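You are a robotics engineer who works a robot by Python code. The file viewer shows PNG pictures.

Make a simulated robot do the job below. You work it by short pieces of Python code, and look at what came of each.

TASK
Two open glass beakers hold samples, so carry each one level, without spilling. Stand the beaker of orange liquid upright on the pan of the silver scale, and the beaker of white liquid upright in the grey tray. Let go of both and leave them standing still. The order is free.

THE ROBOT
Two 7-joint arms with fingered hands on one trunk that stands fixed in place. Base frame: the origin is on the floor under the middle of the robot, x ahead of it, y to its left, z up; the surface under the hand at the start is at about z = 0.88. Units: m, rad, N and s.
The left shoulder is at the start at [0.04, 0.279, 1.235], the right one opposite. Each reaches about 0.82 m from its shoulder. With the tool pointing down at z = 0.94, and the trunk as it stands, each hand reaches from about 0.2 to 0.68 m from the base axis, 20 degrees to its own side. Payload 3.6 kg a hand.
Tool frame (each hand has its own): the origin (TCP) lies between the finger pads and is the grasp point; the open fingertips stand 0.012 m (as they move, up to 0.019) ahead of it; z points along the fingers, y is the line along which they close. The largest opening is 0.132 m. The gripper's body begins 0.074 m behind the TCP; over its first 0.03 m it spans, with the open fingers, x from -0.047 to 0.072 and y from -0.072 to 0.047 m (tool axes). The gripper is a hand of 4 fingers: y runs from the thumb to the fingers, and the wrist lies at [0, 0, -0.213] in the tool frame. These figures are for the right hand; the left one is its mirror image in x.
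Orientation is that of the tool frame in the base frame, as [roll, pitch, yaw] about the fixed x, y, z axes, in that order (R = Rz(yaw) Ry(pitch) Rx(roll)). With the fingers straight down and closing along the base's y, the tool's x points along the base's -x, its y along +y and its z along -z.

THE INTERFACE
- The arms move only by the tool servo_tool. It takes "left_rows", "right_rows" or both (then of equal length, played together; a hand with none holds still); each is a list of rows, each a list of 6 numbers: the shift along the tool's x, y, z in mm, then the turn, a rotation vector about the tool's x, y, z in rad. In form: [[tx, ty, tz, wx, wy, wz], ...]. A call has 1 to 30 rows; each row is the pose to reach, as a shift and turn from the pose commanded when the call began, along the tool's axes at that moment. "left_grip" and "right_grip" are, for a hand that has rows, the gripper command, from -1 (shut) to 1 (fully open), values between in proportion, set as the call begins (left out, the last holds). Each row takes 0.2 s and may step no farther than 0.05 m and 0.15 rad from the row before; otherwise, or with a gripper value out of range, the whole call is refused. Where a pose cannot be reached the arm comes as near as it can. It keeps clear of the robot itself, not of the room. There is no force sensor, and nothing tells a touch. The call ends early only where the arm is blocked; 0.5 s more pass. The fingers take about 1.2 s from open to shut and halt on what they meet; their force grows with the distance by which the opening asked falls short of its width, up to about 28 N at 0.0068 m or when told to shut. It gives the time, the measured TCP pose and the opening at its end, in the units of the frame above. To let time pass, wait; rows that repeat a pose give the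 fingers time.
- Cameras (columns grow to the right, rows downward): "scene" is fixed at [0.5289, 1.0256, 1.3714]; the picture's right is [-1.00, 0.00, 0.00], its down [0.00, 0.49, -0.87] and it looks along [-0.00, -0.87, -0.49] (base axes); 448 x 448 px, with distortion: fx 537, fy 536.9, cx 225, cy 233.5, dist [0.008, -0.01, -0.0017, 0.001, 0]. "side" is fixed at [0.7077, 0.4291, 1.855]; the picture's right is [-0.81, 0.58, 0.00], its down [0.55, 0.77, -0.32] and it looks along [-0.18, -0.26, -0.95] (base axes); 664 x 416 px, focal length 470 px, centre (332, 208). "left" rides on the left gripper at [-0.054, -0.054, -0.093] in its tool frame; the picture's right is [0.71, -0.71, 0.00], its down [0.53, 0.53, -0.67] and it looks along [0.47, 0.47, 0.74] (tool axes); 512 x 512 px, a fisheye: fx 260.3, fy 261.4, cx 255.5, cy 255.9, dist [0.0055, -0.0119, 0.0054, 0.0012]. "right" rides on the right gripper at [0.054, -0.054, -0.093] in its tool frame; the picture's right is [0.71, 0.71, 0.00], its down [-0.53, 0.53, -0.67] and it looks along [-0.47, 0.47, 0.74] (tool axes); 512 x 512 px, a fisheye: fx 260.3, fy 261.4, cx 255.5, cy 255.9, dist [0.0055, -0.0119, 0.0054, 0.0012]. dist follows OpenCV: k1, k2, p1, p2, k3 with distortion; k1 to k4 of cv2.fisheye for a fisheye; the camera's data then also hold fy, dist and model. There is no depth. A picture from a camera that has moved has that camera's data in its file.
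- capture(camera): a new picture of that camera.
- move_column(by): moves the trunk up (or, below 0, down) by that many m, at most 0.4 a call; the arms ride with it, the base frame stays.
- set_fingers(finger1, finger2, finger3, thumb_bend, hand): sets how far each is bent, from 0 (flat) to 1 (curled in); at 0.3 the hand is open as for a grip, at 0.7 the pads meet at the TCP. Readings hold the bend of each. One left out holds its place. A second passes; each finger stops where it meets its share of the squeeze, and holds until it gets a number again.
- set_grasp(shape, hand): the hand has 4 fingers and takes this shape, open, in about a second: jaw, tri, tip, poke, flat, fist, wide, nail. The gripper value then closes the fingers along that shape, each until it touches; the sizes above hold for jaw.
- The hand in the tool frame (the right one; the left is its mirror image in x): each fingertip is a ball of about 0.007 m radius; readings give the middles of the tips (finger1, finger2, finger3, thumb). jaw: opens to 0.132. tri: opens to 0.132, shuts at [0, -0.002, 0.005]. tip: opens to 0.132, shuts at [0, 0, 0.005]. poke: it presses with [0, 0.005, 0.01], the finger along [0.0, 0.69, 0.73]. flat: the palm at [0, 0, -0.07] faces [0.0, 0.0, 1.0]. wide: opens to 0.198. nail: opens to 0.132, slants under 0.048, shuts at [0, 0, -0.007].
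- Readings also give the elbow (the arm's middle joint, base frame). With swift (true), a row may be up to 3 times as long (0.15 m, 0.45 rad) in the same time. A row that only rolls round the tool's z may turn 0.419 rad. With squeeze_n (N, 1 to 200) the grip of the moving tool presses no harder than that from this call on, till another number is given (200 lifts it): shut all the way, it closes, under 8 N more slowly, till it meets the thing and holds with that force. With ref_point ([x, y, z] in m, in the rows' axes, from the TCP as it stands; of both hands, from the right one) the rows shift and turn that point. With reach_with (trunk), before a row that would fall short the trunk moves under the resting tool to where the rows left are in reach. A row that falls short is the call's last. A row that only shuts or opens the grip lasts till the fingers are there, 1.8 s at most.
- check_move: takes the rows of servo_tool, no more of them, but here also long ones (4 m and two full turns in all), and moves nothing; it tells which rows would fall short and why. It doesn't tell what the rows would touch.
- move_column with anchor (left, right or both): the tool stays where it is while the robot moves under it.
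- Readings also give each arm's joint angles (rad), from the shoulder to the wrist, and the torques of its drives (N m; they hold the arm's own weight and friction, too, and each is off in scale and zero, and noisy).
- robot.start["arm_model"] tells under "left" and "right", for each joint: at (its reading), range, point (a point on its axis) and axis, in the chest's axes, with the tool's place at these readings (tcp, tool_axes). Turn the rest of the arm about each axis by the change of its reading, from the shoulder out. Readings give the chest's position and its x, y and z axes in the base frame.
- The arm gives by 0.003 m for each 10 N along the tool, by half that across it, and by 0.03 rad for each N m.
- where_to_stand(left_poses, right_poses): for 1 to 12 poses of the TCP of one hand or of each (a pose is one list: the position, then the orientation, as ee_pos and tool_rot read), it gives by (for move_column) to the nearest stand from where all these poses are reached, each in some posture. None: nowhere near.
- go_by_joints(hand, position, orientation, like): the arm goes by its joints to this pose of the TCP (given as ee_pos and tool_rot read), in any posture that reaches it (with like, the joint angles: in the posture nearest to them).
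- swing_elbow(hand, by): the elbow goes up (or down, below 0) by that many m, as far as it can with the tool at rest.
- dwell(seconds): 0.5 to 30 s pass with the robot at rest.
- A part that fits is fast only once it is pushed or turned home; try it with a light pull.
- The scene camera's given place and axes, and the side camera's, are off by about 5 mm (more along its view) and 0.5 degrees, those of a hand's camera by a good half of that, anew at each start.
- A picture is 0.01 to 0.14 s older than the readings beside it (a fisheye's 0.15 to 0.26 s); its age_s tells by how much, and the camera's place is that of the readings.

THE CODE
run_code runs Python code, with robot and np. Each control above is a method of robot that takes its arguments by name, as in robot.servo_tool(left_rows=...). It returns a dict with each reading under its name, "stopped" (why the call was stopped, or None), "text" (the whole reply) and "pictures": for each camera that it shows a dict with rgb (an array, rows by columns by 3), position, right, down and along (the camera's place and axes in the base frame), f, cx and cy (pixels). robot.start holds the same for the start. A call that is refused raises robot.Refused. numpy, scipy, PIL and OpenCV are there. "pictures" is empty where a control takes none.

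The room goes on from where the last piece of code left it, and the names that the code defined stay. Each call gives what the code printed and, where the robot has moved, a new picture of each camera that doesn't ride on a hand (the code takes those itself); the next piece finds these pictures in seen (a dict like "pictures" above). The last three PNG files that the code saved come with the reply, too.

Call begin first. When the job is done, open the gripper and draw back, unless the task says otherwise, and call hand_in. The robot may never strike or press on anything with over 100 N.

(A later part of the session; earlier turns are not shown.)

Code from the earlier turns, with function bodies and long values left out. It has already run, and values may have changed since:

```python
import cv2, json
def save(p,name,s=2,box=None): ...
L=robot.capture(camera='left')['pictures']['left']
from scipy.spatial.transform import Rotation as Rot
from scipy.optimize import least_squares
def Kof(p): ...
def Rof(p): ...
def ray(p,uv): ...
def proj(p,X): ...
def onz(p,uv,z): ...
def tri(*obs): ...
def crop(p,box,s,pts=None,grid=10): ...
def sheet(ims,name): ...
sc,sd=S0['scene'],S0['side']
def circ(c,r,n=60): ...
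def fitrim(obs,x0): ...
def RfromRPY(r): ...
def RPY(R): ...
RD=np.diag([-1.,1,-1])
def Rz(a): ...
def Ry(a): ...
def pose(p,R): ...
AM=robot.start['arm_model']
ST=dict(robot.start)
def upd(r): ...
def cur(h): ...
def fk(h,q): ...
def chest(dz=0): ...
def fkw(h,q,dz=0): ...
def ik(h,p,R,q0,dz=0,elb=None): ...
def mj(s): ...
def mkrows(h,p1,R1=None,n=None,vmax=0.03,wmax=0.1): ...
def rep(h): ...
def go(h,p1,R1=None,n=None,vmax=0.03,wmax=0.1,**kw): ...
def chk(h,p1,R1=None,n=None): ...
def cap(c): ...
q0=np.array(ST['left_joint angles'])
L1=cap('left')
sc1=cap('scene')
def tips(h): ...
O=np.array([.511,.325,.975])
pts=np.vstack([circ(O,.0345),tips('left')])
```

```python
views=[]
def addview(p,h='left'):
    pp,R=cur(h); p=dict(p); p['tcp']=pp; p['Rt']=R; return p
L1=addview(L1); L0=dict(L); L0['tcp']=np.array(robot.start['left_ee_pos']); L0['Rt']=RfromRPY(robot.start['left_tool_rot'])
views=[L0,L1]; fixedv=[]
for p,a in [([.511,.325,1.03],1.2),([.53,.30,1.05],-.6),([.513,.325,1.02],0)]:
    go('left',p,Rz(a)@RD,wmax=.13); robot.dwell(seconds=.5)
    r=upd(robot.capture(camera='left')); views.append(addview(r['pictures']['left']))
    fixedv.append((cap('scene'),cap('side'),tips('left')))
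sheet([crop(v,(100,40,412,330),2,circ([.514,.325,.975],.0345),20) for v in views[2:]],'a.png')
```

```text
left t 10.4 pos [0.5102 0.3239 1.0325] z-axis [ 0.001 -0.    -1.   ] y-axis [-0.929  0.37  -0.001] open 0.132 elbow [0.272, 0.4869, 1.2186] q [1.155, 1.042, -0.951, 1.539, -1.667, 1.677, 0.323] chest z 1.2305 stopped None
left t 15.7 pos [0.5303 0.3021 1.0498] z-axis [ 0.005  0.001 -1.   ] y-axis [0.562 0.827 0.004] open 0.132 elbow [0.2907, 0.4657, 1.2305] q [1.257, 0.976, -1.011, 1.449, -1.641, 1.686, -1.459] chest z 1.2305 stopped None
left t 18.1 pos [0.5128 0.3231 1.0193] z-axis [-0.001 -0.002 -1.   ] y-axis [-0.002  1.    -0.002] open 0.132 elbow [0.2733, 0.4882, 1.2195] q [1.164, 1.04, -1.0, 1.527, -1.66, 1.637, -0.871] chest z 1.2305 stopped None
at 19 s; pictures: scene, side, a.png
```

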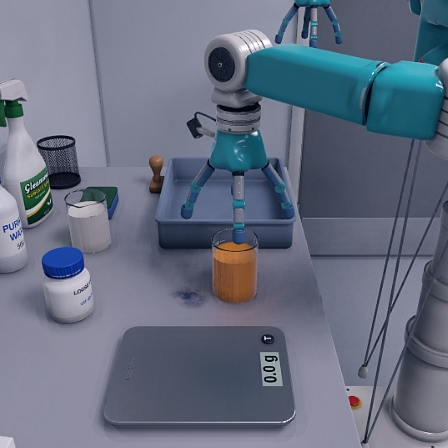

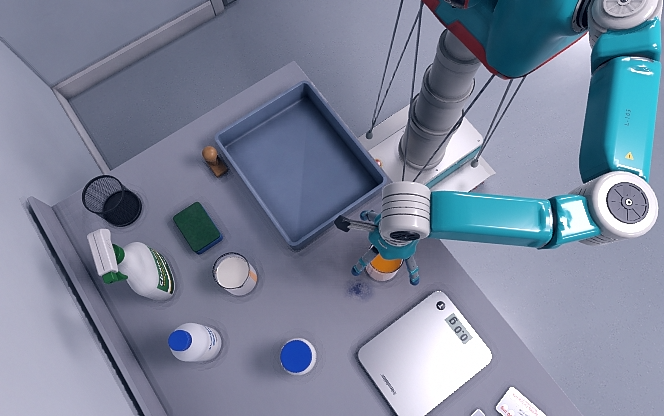

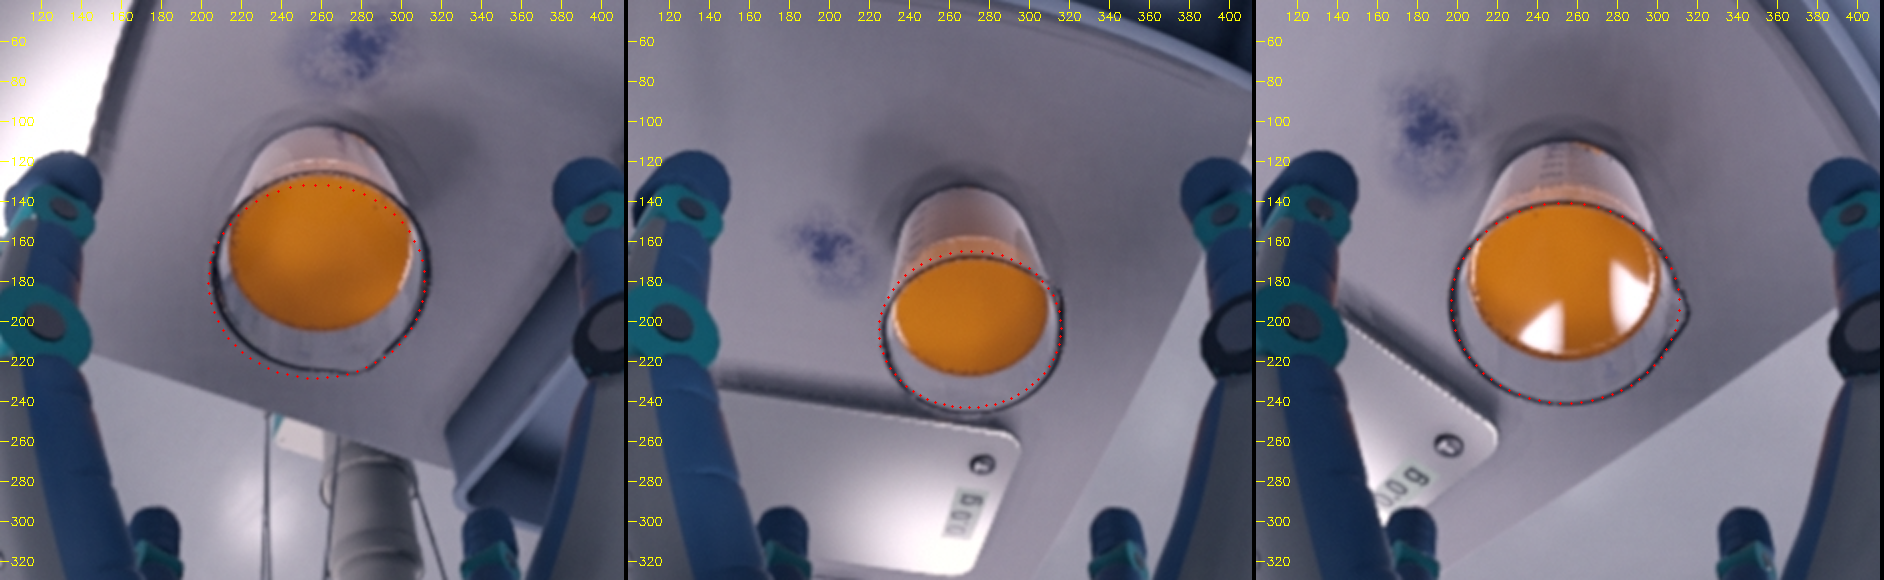

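```python
from scipy.ndimage import map_coordinates, gaussian_filter
def ridge(p,c,r,w=7,n=72,skip=None):
    g=gaussian_filter(p['rgb'].astype(float).max(2),.7)
    uv=proj(p,circ(c,r,n)); t=np.roll(uv,-1,0)-np.roll(uv,1,0); nr=np.stack([t[:,1],-t[:,0]],1); nr/=np.linalg.norm(nr,axis=1)[:,None]
    s=np.arange(-w,w+.01,.2); out=[]
    for i in range(n):
        a=2*np.pi*i/n
        if skip is not None and abs((a-skip+np.pi)%(2*np.pi)-np.pi)<.45: continue
        q=uv[i]+s[:,None]*nr[i]
        if q.min()<4 or q[:,0].max()>g.shape[1]-4 or q[:,1].max()>g.shape[0]-4: continue
        f=lambda d: map_coordinates(g,[q[:,1]+d*nr[i,1],q[:,0]+d*nr[i,0]],order=1)
        v=np.minimum(f(3),f(-3))-f(0); j=v.argmax()
        if v[j]>12: out.append(q[j])
    return np.array(out)
def corr(p,x):
    q=dict(p); R=Rof(p); q['position']=np.array(p['position'])+R@x[:3]; R2=R@Rot.from_rotvec(x[3:6]).as_matrix()
    q['right'],q['down'],q['along']=R2.T; return q
def blob(p,uv,w=9):
    u,v=int(round(uv[0])),int(round(uv[1])); g=p['rgb'][v-w:v+w+1,u-w:u+w+1].astype(float).max(2)
    m=(g<(g.min()+np.percentile(g,85))/2).astype(np.uint8)
    nlab,lab,st,ce=cv2.connectedComponentsWithStats(m); k=1+st[1:,4].argmax()
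    h=cv2.convexHull(np.argwhere(lab==k)[:,::-1].astype(np.int32)); M=cv2.moments(h)
    return np.array([u-w+M['m10']/M['m00'],v-w+M['m01']/M['m00']])
rp=[ridge(v,[.513,.324,.975],.0345,skip=np.radians(225)) for v in views]
Tb={0:blob(views[0],(201.5,134.5),10),1:blob(views[1],(198.5,240),10),3:blob(views[3],(276.5,271.5),9),4:blob(views[4],(196,262),10)}
print([len(a) for a in rp],Tb)
def rimres(p,uvs,c,r):
    d=np.array([ray(p,uv)[1] for uv in uvs]); o=np.array(p['position'])
    P=o+d*((c[2]-o[2])/d[:,2])[:,None]
    return (np.hypot(P[:,0]-c[0],P[:,1]-c[1])-r)
def f(x):
    out=[]
    for i,v in enumerate(views):
        q=corr(v,x[7:13]); out+=list(rimres(q,rp[i][::2],x[:3],x[3])/.001/np.sqrt(len(rp[i])/6))
        if i in Tb: out+=list((proj(q,x[4:7])[0]-Tb[i])/1.2)
    out+=list(x[7:10]/.003)+list(x[10:13]/.005)
    return out
r=least_squares(f,[.513,.324,.975,.0345,.468,.462,.897,0,0,0,0,0,0],loss='soft_l1'); print(r.x.round(4),r.cost)
XL=r.x[7:13]; OR=r.x[:4]; TB=r.x[4:7]
for i,v in enumerate(views):
    q=corr(v,XL); rr=least_squares(lambda x:rimres(q,rp[i],[x[0],x[1],OR[2]],x[2])*1000,[.513,.324,.034],loss='soft_l1'); print(i,rr.x.round(4))
sheet([crop(corr(v,XL),(150,60,350,290),3,np.vstack([circ(OR[:3],OR[3]),circ([OR[0],OR[1],.88],OR[3]),TB]),20) for v in views[2:]],'a.png')
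```

```text
[40, 61, 54, 49, 61] {0: array([201.50809061, 134.3802589 ]), 1: array([198.72      , 239.98666667]), 3: array([276.98312236, 271.06540084]), 4: array([195.89380531, 261.89823009])}
[ 5.157e-01  3.278e-01  9.754e-01  3.430e-02  4.732e-01  4.663e-01
  8.974e-01 -3.000e-03  8.000e-04  7.000e-04  7.000e-04 -1.200e-03
 -7.500e-03] 3.2507531346259695
0 [0.5152 0.3277 0.0342]
1 [0.516  0.3275 0.0343]
2 [0.5156 0.328  0.034 ]
3 [0.5157 0.3283 0.0344]
4 [0.5159 0.3281 0.0346]
at 19 s; pictures: a.png
```

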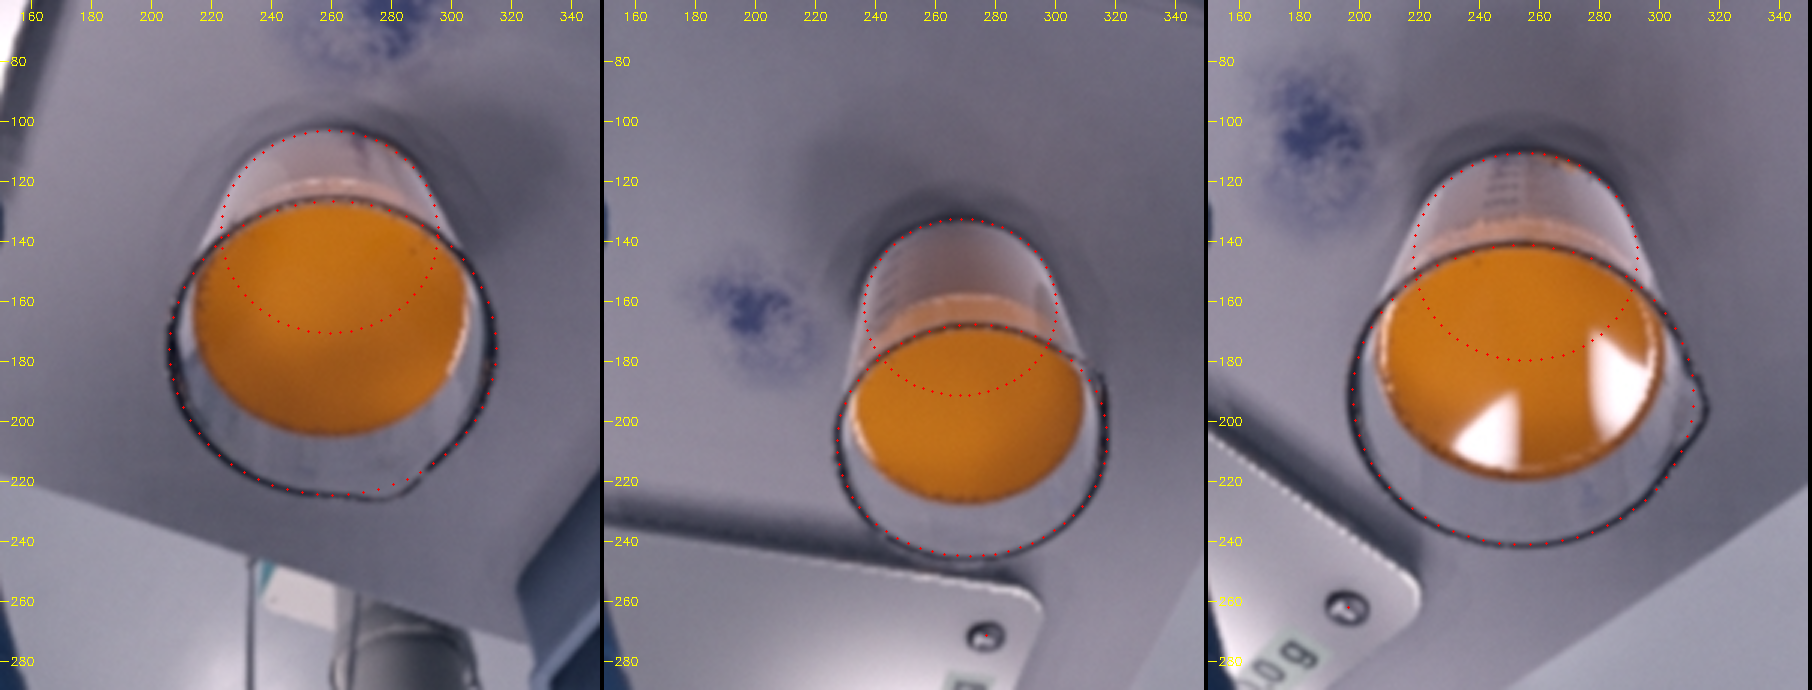

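```python
go('left',[.5157,.3278,1.06],RD)
ims=[]
def grip(h,g,n=6,**kw):
    r=upd(robot.servo_tool(**{h+'_rows':[[0]*6]*n,h+'_grip':g},**kw)); print('open',ST[h+'_opening'],'bend',ST[h+'_bend'],'tips',ST[h+'_fingertips'],ST['stopped']); return r
grip('left',2*.068/.132-1)
ims.append(crop(cap('scene'),(160,100,310,230),4,tips('left'),20))
grip('left',1)
r=upd(robot.set_grasp(shape='tip',hand='left')); print(ST['left_bend'],ST['left_fingertips'])
ims.append(crop(cap('scene'),(160,100,310,230),4,tips('left'),20))
r=upd(robot.set_grasp(shape='tri',hand='left')); print(ST['left_bend'],ST['left_fingertips'])
grip('left',2*.068/.132-1)
ims.append(crop(cap('scene'),(160,100,310,230),4,tips('left'),20))
r=upd(robot.set_grasp(shape='jaw',hand='left')); print(ST['left_bend'],ST['left_fingertips'])
sheet(ims,'a.png')
```

```text
left t 19.7 pos [0.5165 0.3316 1.0604] z-axis [-0.002  0.    -1.   ] y-axis [0.003 1.    0.   ] open 0.132 elbow [0.2784, 0.4874, 1.238] q [1.229, 1.059, -0.976, 1.501, -1.614, 1.707, -0.895] chest z 1.2305 stopped None
open 0.068 bend [0.5, 0.5, 0.5, 0.49] tips [[-0.0398, 0.0008, 0.0047], [-0.0001, 0.0398, 0.0056], [0.04, 0.0007, 0.0044], [-0.0007, -0.0408, 0.0048]] None
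open 0.1313 bend [0.3, 0.3, 0.3, 0.3] tips [[-0.0727, -0.0002, 0.0048], [0.0001, 0.0731, 0.0058], [0.0732, 0.0006, 0.0052], [-0.0002, -0.073, 0.0049]] None
[0.09, 0.3, 0.09, 0.25] [[-0.0941, 0.0005, -0.0071], [0.0001, 0.0731, 0.0058], [0.0931, 0.0, -0.0069], [-0.0002, -0.073, 0.0049]]
[0.29, 0.3, 0.29, 0.29] [[-0.0732, 0.0, 0.0054], [0.0001, 0.0731, 0.0058], [0.0735, -0.0004, 0.0048], [-0.0002, -0.073, 0.0049]]
open 0.0677 bend [0.5, 0.5, 0.5, 0.5] tips [[-0.0397, 0.0003, 0.0048], [0.0003, 0.0403, 0.005], [0.0403, 0.0001, 0.0055], [-0.0002, -0.0405, 0.0051]] None
[0.31, 0.31, 0.31, 0.32] [[-0.0718, 0.0004, 0.0064], [0.0001, 0.0714, 0.0062], [0.0724, 0.0002, 0.0063], [-0.0002, -0.071, 0.0066]]
at 30 s; pictures: scene, side, a.png
```

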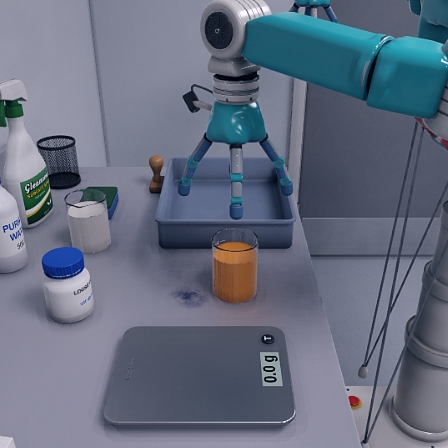

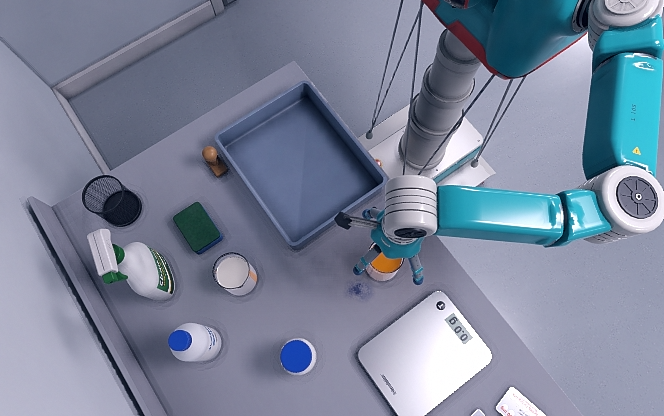

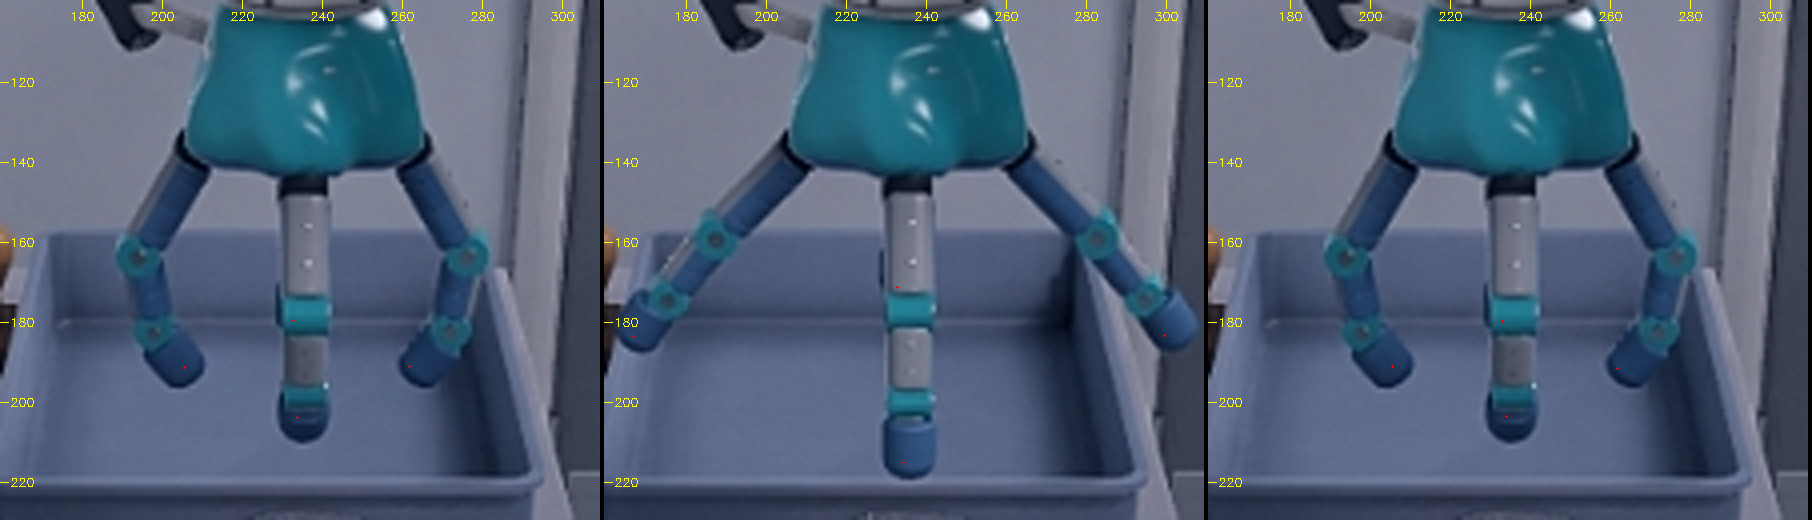

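```python
OG=np.array([.5157,.3278,.945])
go('left',[OG[0],OG[1],1.0],RD,left_grip=1)
go('left',OG,RD,n=10)
r=upd(robot.dwell(seconds=.5)); rep('left')
v=corr(cap('left'),XL)
sheet([crop(v,(80,60,432,400),2.5 if 0 else 2,np.vstack([circ(OR[:3],OR[3]),tips('left')]),20),crop(cap('scene'),(160,160,310,312),4,tips('left'),20)],'a.png')
```

```text
left t 31.0 pos [0.515  0.3287 1.0001] z-axis [ 0.005  0.002 -1.   ] y-axis [0.001 1.    0.002] open 0.1319 elbow [0.2721, 0.4852, 1.2064] q [1.134, 1.033, -1.014, 1.517, -1.684, 1.597, -0.887] chest z 1.2305 stopped None
left t 33.2 pos [0.5157 0.3278 0.9461] z-axis [-0.008  0.001 -1.   ] y-axis [-0.001  1.     0.001] open 0.1319 elbow [0.2731, 0.4834, 1.1816] q [1.066, 0.979, -1.054, 1.461, -1.742, 1.51, -0.909] chest z 1.2305 stopped None
left t 33.7 pos [0.5159 0.3275 0.9465] z-axis [-0.008  0.001 -1.   ] y-axis [0.001 1.    0.001] open 0.1319 elbow [0.2718, 0.4827, 1.1849] q [1.066, 0.979, -1.054, 1.461, -1.742, 1.511, -0.908] chest z 1.2305 stopped None
at 34 s; pictures: scene, side, a.png
```

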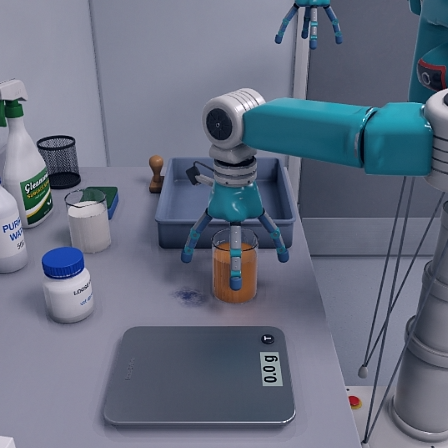

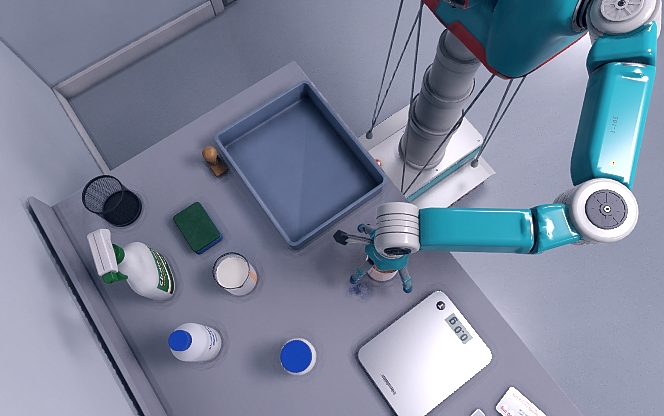

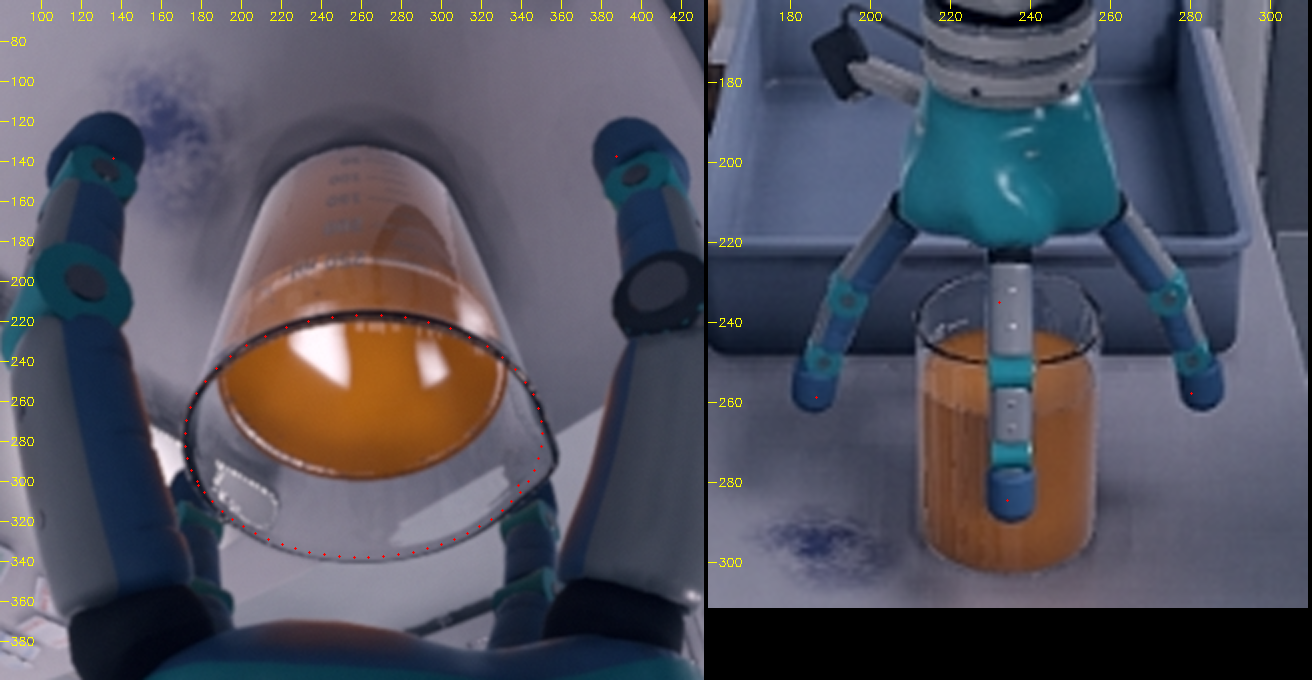

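```python
grip('left',2*.078/.132-1,n=4)
grip('left',-1,n=6,squeeze_n=18)
rep('left'); print(ST['left_joint torques'])
vG=addview(corr(cap('left'),XL))
sheet([crop(vG,(80,60,432,400),2,np.vstack([circ(OR[:3],OR[3]),tips('left')]),20),crop(cap('scene'),(160,160,310,312),4,tips('left'),20)],'a.png')
```

```text
open 0.0787 bend [0.46, 0.46, 0.46, 0.46] tips [[-0.0459, -0.0003, 0.005], [0.0005, 0.0462, 0.0048], [0.0459, 0.0005, 0.0051], [0.0004, -0.0457, 0.0065]] None
open 0.0614 bend [0.51, 0.51, 0.51, 0.52] tips [[-0.0383, -0.0005, 0.0054], [0.0003, 0.0376, 0.0045], [0.0385, -0.0004, 0.0044], [0.0004, -0.0374, 0.0054]] None
left t 38.3 pos [0.5159 0.3275 0.9458] z-axis [-0.008  0.001 -1.   ] y-axis [-0.001  1.     0.001] open 0.0614 elbow [0.2743, 0.48, 1.1832] q [1.066, 0.979, -1.054, 1.461, -1.742, 1.51, -0.909] chest z 1.2305 stopped None
[14.87, 6.84, 6.69, 1.21, -0.04, -0.05, 0.06]
at 38 s; pictures: scene, side, a.png
```

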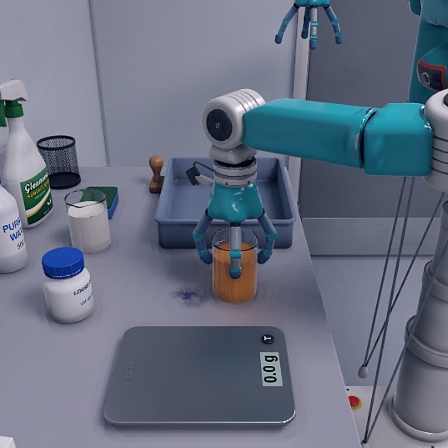

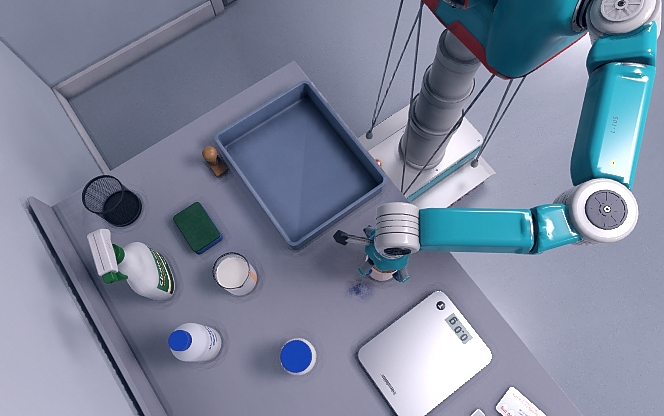

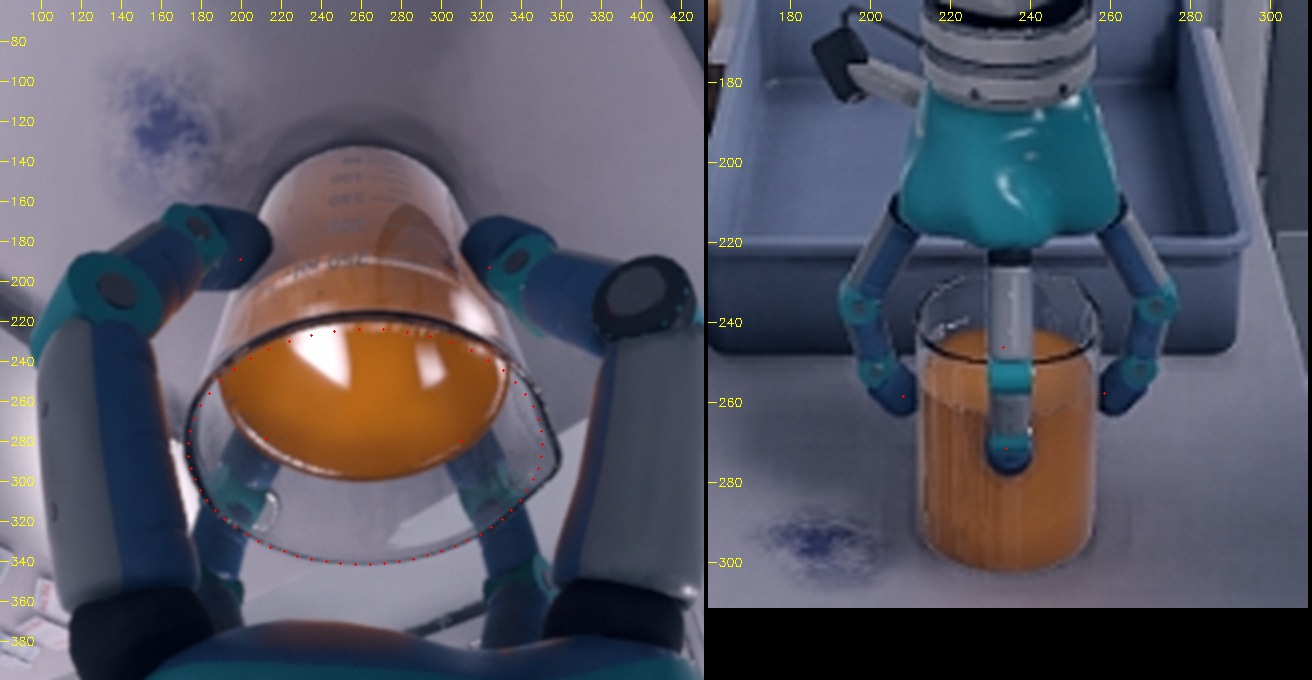

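```python
pG,RG=cur('left')
go('left',pG+[0,0,.012],None,n=6)
v=corr(cap('left'),XL); a=crop(v,(140,100,392,360),2,None,20)
print(ST['left_fingertips'])
go('left',pG+[0,0,.048],None,n=10)
v=corr(cap('left'),XL)
print(chk('left',[.556,.521,pG[2]+.048],None,n=25))
sheet([a,crop(v,(140,100,392,360),2,None,20),crop(cap('scene'),(160,160,310,312),4,tips('left'),20)],'a.png')
```

```text
left t 39.8 pos [0.5164 0.327  0.9577] z-axis [-0.008  0.001 -1.   ] y-axis [0.001 1.    0.001] open 0.0614 elbow [0.2745, 0.4838, 1.1909] q [1.082, 0.99, -1.047, 1.473, -1.73, 1.531, -0.902] chest z 1.2305 stopped None
[[-0.0383, -0.0005, 0.0054], [0.0003, 0.0376, 0.0045], [0.0385, -0.0004, 0.0044], [0.0004, -0.0374, 0.0054]]
left t 42.2 pos [0.5152 0.3274 0.9955] z-axis [-0.008  0.001 -1.   ] y-axis [0.001 1.    0.001] open 0.0614 elbow [0.2706, 0.4857, 1.2051] q [1.131, 1.021, -1.023, 1.499, -1.686, 1.593, -0.894] chest z 1.2305 stopped None
every row is in reach
left fingertips at the last pose, as now bent (base frame): [[0.594, 0.521, 0.987], [0.556, 0.559, 0.987], [0.518, 0.521, 0.987], [0.556, 0.484, 0.987]]
at 42 s; pictures: scene, side, a.png
```

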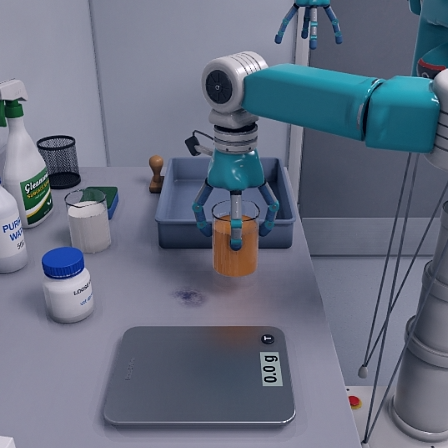

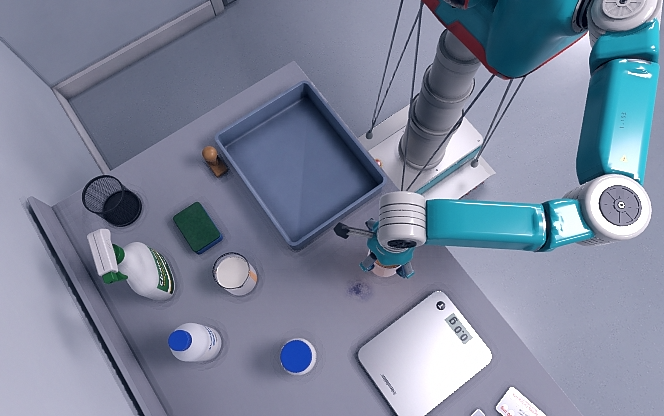

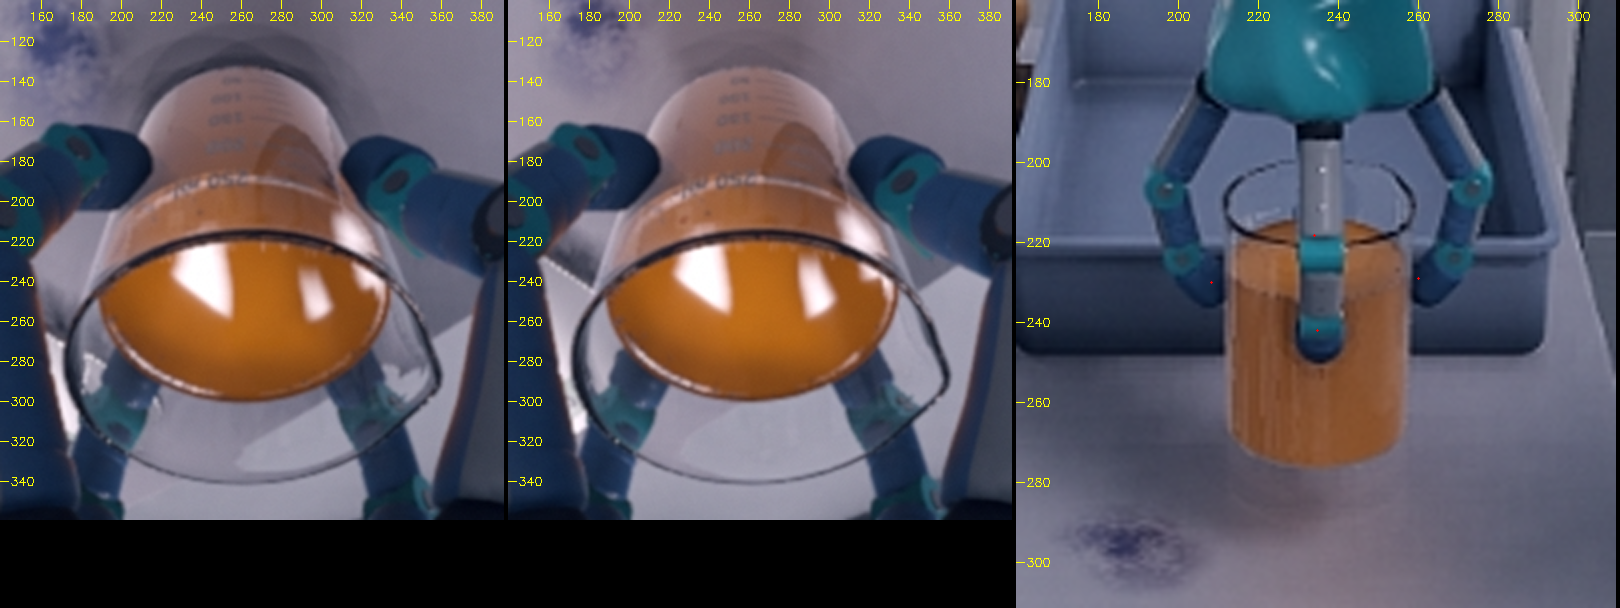

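```python
go('left',[.556,.521,pG[2]+.049],None,n=28)
if ST['stopped'] is None:
    go('left',[.556,.521,pG[2]+.017+.008],None,n=8)
v=corr(cap('left'),XL)
sheet([crop(v,(80,40,432,360),2,None,20),crop(cap('scene'),(100,220,310,440),3,tips('left'),20)],'a.png')
```

```text
left t 48.3 pos [0.5554 0.5217 0.9926] z-axis [-0.008  0.001 -1.   ] y-axis [0.001 1.    0.001] open 0.0616 elbow [0.271, 0.4936, 1.2165] q [1.15, 1.065, -1.019, 0.853, -1.66, 1.55, -1.567] chest z 1.2305 stopped None
left t 50.4 pos [0.557  0.5202 0.97  ] z-axis [-0.008  0.001 -1.   ] y-axis [0.001 1.    0.001] open 0.0616 elbow [0.2689, 0.4874, 1.2083] q [1.124, 1.033, -1.026, 0.822, -1.667, 1.51, -1.58] chest z 1.2305 stopped None
at 50 s; pictures: scene, side, a.png
```

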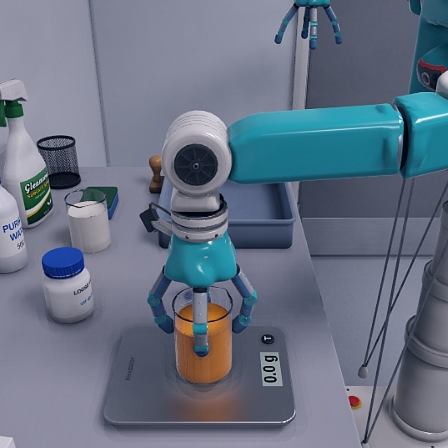

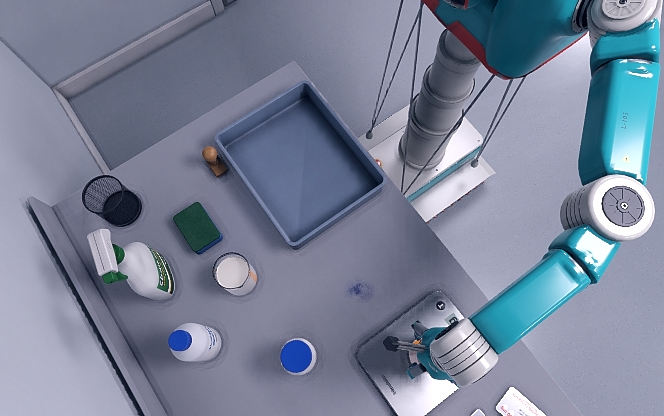

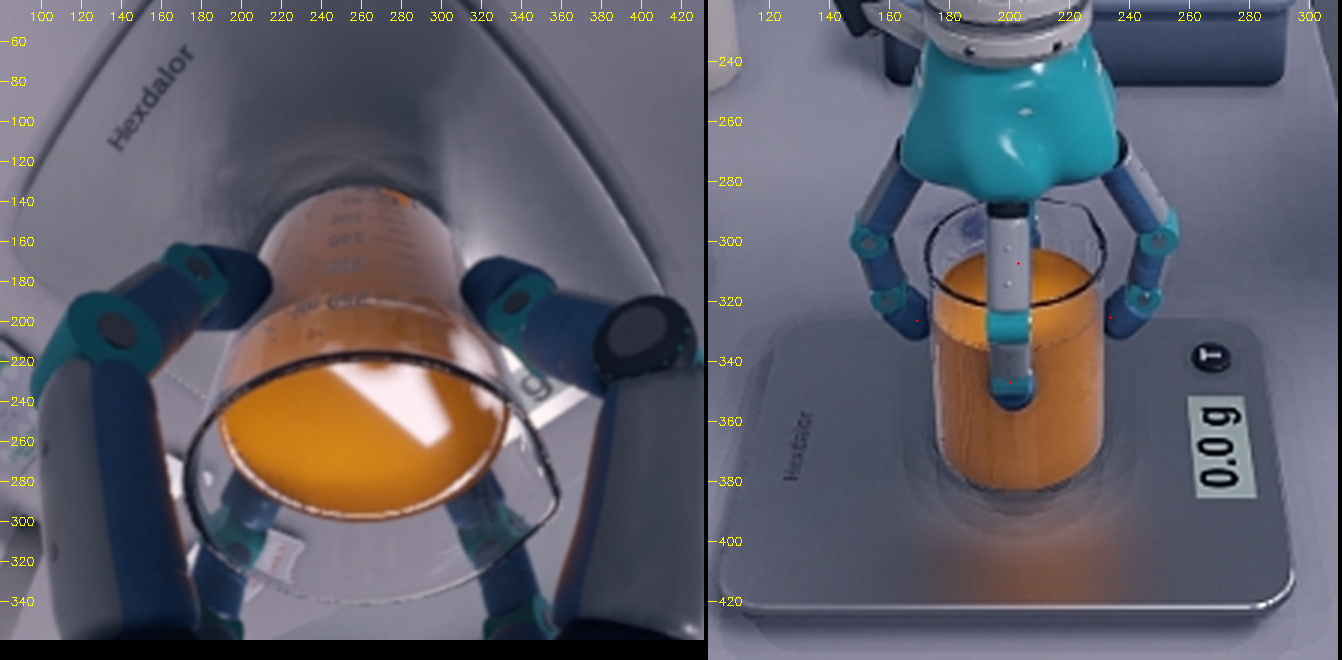

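```python
def shift(h,d,n=3,**kw):
    p,R=cur(h); return go(h,p+np.array(d),None,n=n,**kw)
ims=[]
for dz in [.003,.002,.002]:
    shift('left',[0,0,-dz]); print(ST['left_joint torques'])
    ims.append(crop(cap('scene'),(160,300,300,410),4,None,20))
sheet(ims,'a.png')
```

```text
left t 51.5 pos [0.5566 0.5188 0.9677] z-axis [-0.008  0.001 -1.   ] y-axis [0.001 1.    0.001] open 0.0616 elbow [0.2698, 0.4899, 1.2075] q [1.121, 1.031, -1.028, 0.822, -1.667, 1.506, -1.58] chest z 1.2305 stopped None
[15.98, 8.51, 5.28, 0.58, 0.04, -0.14, 0.06]
left t 52.6 pos [0.5569 0.5195 0.9651] z-axis [-0.008  0.001 -1.   ] y-axis [0.001 1.    0.001] open 0.0616 elbow [0.2698, 0.4858, 1.2047] q [1.119, 1.028, -1.028, 0.815, -1.667, 1.501, -1.581] chest z 1.2305 stopped None
[15.79, 8.14, 5.16, 0.36, 0.0, -0.1, 0.03]
left t 53.7 pos [0.5569 0.5206 0.9645] z-axis [-0.008  0.001 -1.   ] y-axis [0.001 1.    0.001] open 0.0616 elbow [0.2717, 0.486, 1.2068] q [1.117, 1.026, -1.028, 0.813, -1.667, 1.497, -1.583] chest z 1.2305 stopped None
[15.85, 8.24, 5.5, 0.72, 0.02, -0.07, 0.08]
at 54 s; pictures: scene, side, a.png
```

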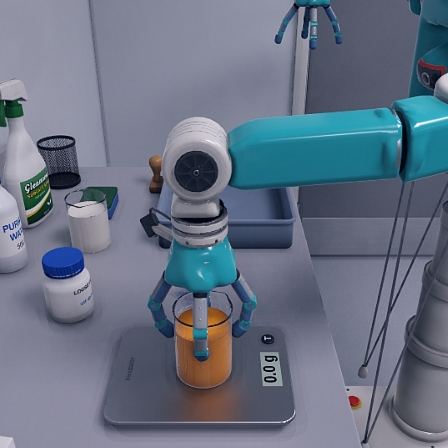

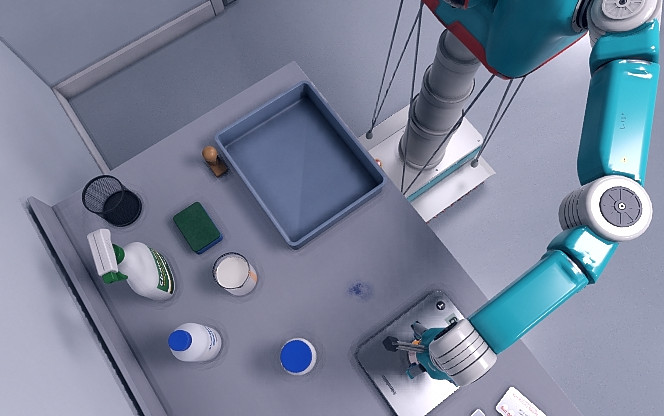

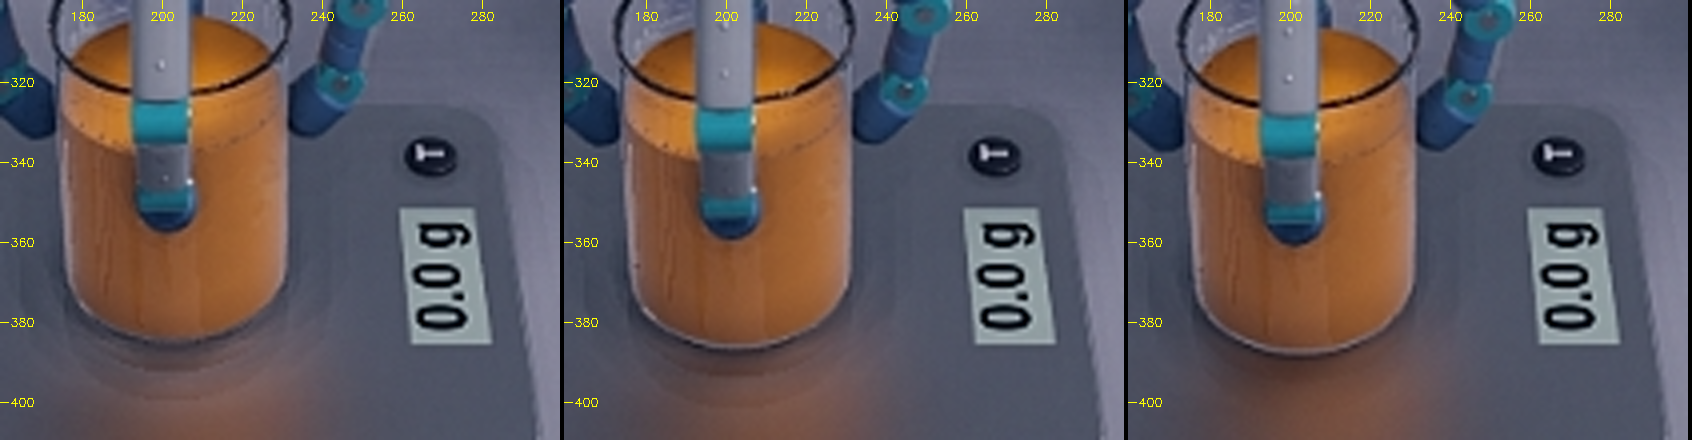

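```python
ims=[]
for dz in [.0015,.0015]:
    shift('left',[0,0,-dz]); print(ST['left_joint torques'], fkw('left',ST['left_joint angles'])[0].round(4))
    ims.append(crop(cap('scene'),(160,300,300,410),4,None,20))
sheet(ims,'a.png')
```

```text
left t 54.8 pos [0.5571 0.521  0.9635] z-axis [-0.008  0.001 -1.   ] y-axis [0.001 1.    0.001] open 0.0616 elbow [0.2705, 0.4886, 1.202] q [1.114, 1.028, -1.028, 0.82, -1.667, 1.497, -1.58] chest z 1.2305 stopped None
[16.18, 8.72, 5.37, 0.79, 0.01, -0.06, 0.1] [0.5559 0.5206 0.9653]
left t 55.9 pos [0.5572 0.521  0.9632] z-axis [-0.005 -0.    -1.   ] y-axis [ 0.004  1.    -0.   ] open 0.0616 elbow [0.2719, 0.4859, 1.2027] q [1.114, 1.026, -1.028, 0.817, -1.667, 1.496, -1.581] chest z 1.2305 stopped None
[13.7, 7.18, 4.3, 0.71, 0.11, 0.07, 0.07] [0.5559 0.5201 0.9651]
at 56 s; pictures: scene, side, a.png
```

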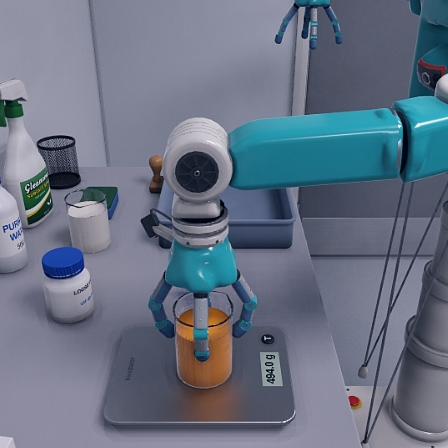

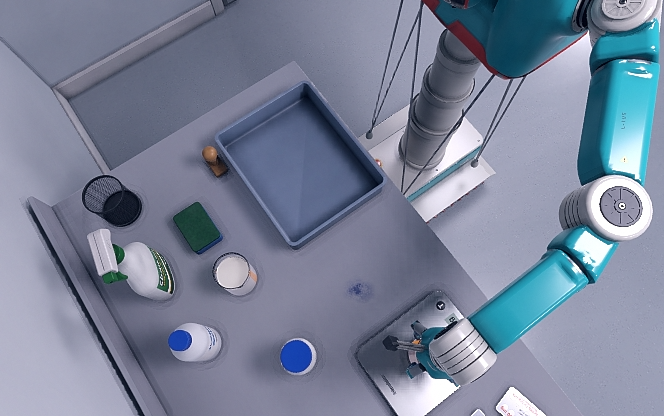

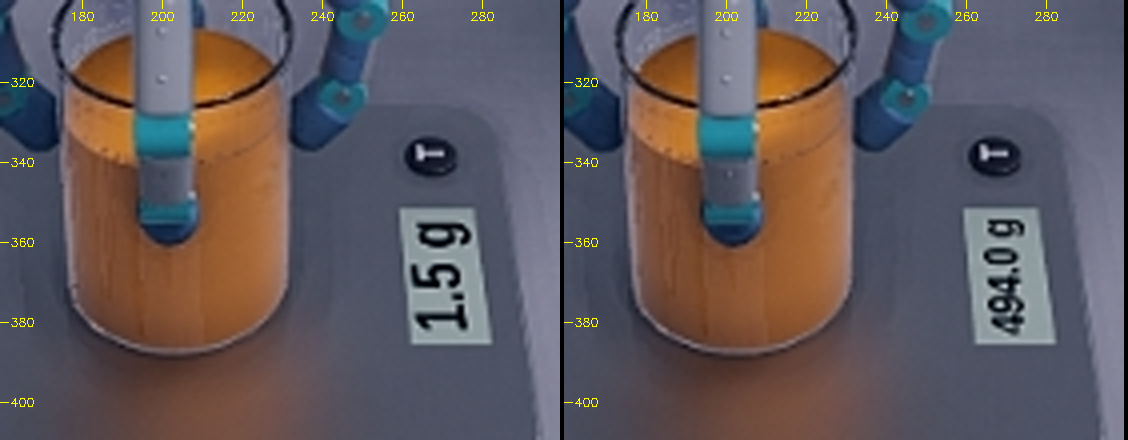

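```python
grip('left',2*.076/.132-1,n=4)
grip('left',.8,n=4)
print(chk('left',[.556,.521,1.06]))
go('left',[.556,.521,1.06],None,n=12)
r=upd(robot.dwell(seconds=1)); 
vS=addview(corr(cap('left'),XL))
sheet([crop(vS,(80,40,432,360),2,None,20),crop(cap('scene'),(100,220,310,440),3,None,20)],'a.png')
```

```text
open 0.0755 bend [0.47, 0.47, 0.47, 0.47] tips [[-0.0448, 0.0, 0.0046], [0.0011, 0.0451, 0.0047], [0.0441, -0.0003, 0.0059], [-0.0002, -0.0438, 0.0055]] None
open 0.1176 bend [0.34, 0.34, 0.34, 0.34] tips [[-0.0643, 0.0, 0.0054], [0.0005, 0.0661, 0.005], [0.0658, 0.0004, 0.0058], [0.0003, -0.0657, 0.0042]] None
every row is in reach
left fingertips at the last pose, as now bent (base frame): [[0.621, 0.522, 1.055], [0.556, 0.588, 1.055], [0.49, 0.522, 1.056], [0.556, 0.456, 1.056]]
left t 62.1 pos [0.5566 0.5216 1.0604] z-axis [-0.006  0.    -1.   ] y-axis [0.001 1.    0.   ] open 0.1176 elbow [0.271, 0.4952, 1.2505] q [1.264, 1.101, -1.018, 0.852, -1.648, 1.67, -1.569] chest z 1.2305 stopped None
at 63 s; pictures: scene, side, a.png
```

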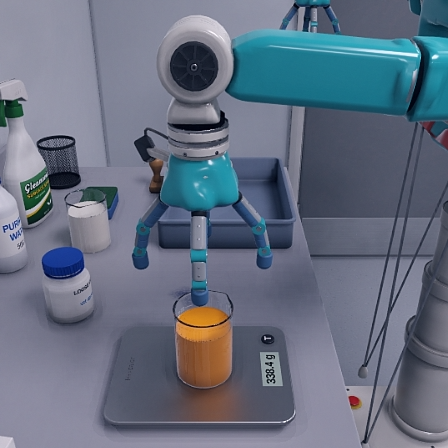

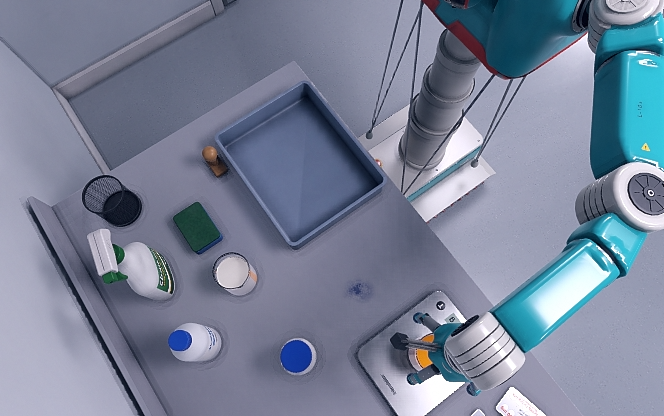

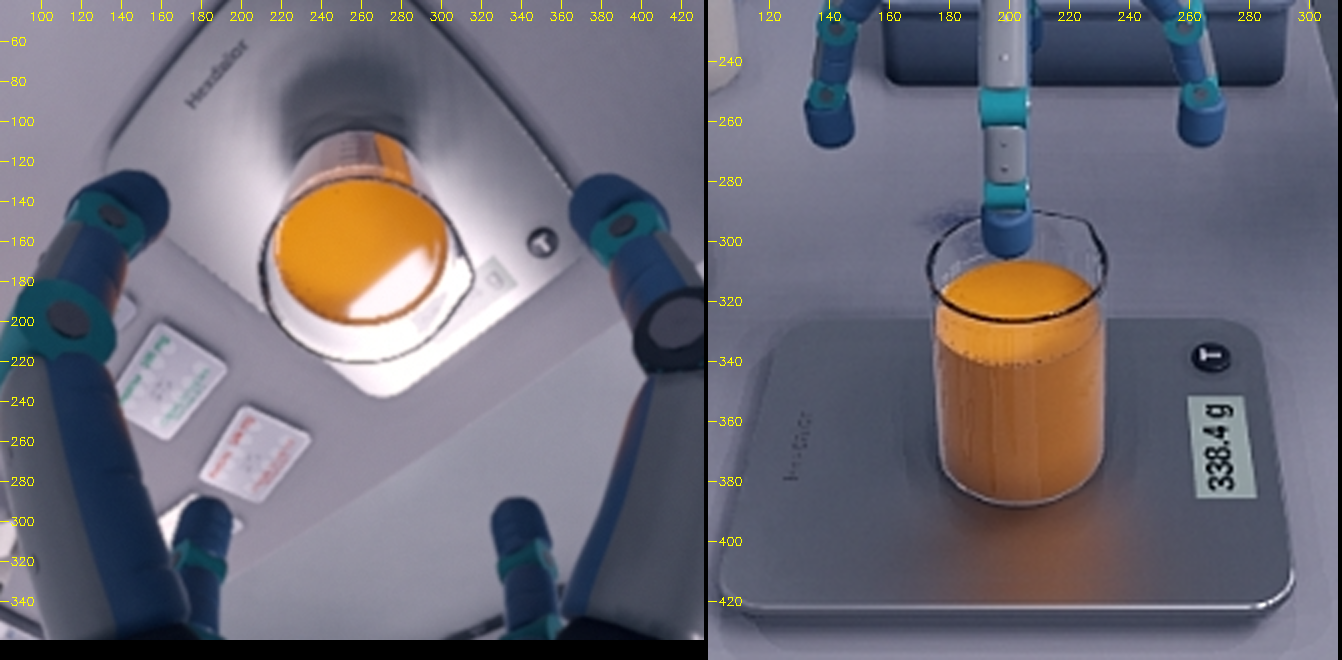

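```python
go('left',[.52,.25,1.10],RD,left_grip=1)
W=np.array([.772,.182,.975])
def RT(t,hd): return Rz(np.radians(hd))@Ry(-np.radians(t))@RD
q0=np.array(ST['left_joint angles'])
for dz in [-.1,-.15,-.2]:
  for t in [35,40,45,50,55]:
    out=[]
    for p in [[W[0],W[1],.96],[W[0]-.02,W[1],1.05],[.55,.07,1.05],[.55,.07,.963]]:
        q,e,pts=ik('left',np.array(p),RT(t,-8),q0,dz); out.append((round(q[3],2),round(q[5],2),round(e,3)))
    print(dz,t,np.array(out).tolist())
for t in [42,45,48,50,55]:
    print(t,robot.where_to_stand(left_poses=[pose(p,RT(t,-8)) for p in [[W[0],W[1],.96],[W[0]-.02,W[1],1.05],[.55,.07,1.05],[.55,.07,.963]]])['text'])
```

```text
left t 66.5 pos [0.5185 0.2504 1.102 ] z-axis [-0.     0.003 -1.   ] y-axis [-0.001  1.     0.003] open 0.1318 elbow [0.3077, 0.4424, 1.2552] q [1.375, 0.915, -1.002, 1.487, -1.581, 1.778, -0.724] chest z 1.2305 stopped None
-0.1 35 [[0.19, 0.88, 0.009], [0.43, 1.12, 0.0], [1.71, 1.55, 0.0], [1.74, 1.47, 0.0]]
-0.1 40 [[0.39, 0.87, 0.0], [0.71, 1.07, 0.0], [1.78, 1.54, 0.0], [1.8, 1.46, 0.0]]
-0.1 45 [[0.65, 0.81, 0.0], [0.88, 1.01, 0.0], [1.85, 1.54, 0.0], [1.85, 1.46, 0.0]]
-0.1 50 [[0.8, 0.75, 0.0], [1.0, 0.95, 0.0], [1.91, 1.53, 0.0], [1.9, 1.45, 0.0]]
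-0.1 55 [[0.9, 0.7, 0.0], [1.09, 0.9, 0.0], [1.96, 1.53, 0.0], [1.94, 1.45, 0.0]]
-0.15 35 [[0.19, 0.96, 0.009], [0.19, 1.12, 0.002], [1.66, 1.6, 0.0], [1.73, 1.52, 0.0]]
-0.15 40 [[0.4, 0.95, 0.0], [0.61, 1.13, 0.0], [1.74, 1.58, 0.0], [1.8, 1.51, 0.0]]
-0.15 45 [[0.67, 0.89, 0.0], [0.81, 1.07, 0.0], [1.81, 1.57, 0.0], [1.86, 1.5, 0.0]]
-0.15 50 [[0.82, 0.83, 0.0], [0.95, 1.01, 0.0], [1.87, 1.56, 0.0], [1.91, 1.5, 0.0]]
-0.15 55 [[0.93, 0.78, 0.0], [1.06, 0.95, 0.0], [1.93, 1.56, 0.0], [1.96, 1.5, 0.0]]
-0.2 35 [[0.19, 1.03, 0.012], [0.19, 1.18, 0.011], [1.58, 1.64, 0.0], [1.7, 1.57, 0.0]]
-0.2 40 [[0.19, 0.98, 0.0], [0.35, 1.17, 0.0], [1.67, 1.62, 0.0], [1.77, 1.55, 0.0]]
-0.2 45 [[0.63, 0.96, 0.0], [0.69, 1.12, 0.0], [1.74, 1.6, 0.0], [1.84, 1.54, 0.0]]
-0.2 50 [[0.8, 0.9, 0.0], [0.86, 1.06, 0.0], [1.82, 1.59, 0.0], [1.9, 1.54, 0.0]]
-0.2 55 [[0.93, 0.85, 0.0], [0.99, 1.01, 0.0], [1.88, 1.58, 0.0], [1.95, 1.54, 0.0]]
42 by: None
45 by: -0.2
48 by: -0.1
50 by: -0.1
55 by: -0.2
at 67 s; pictures: scene, side
```

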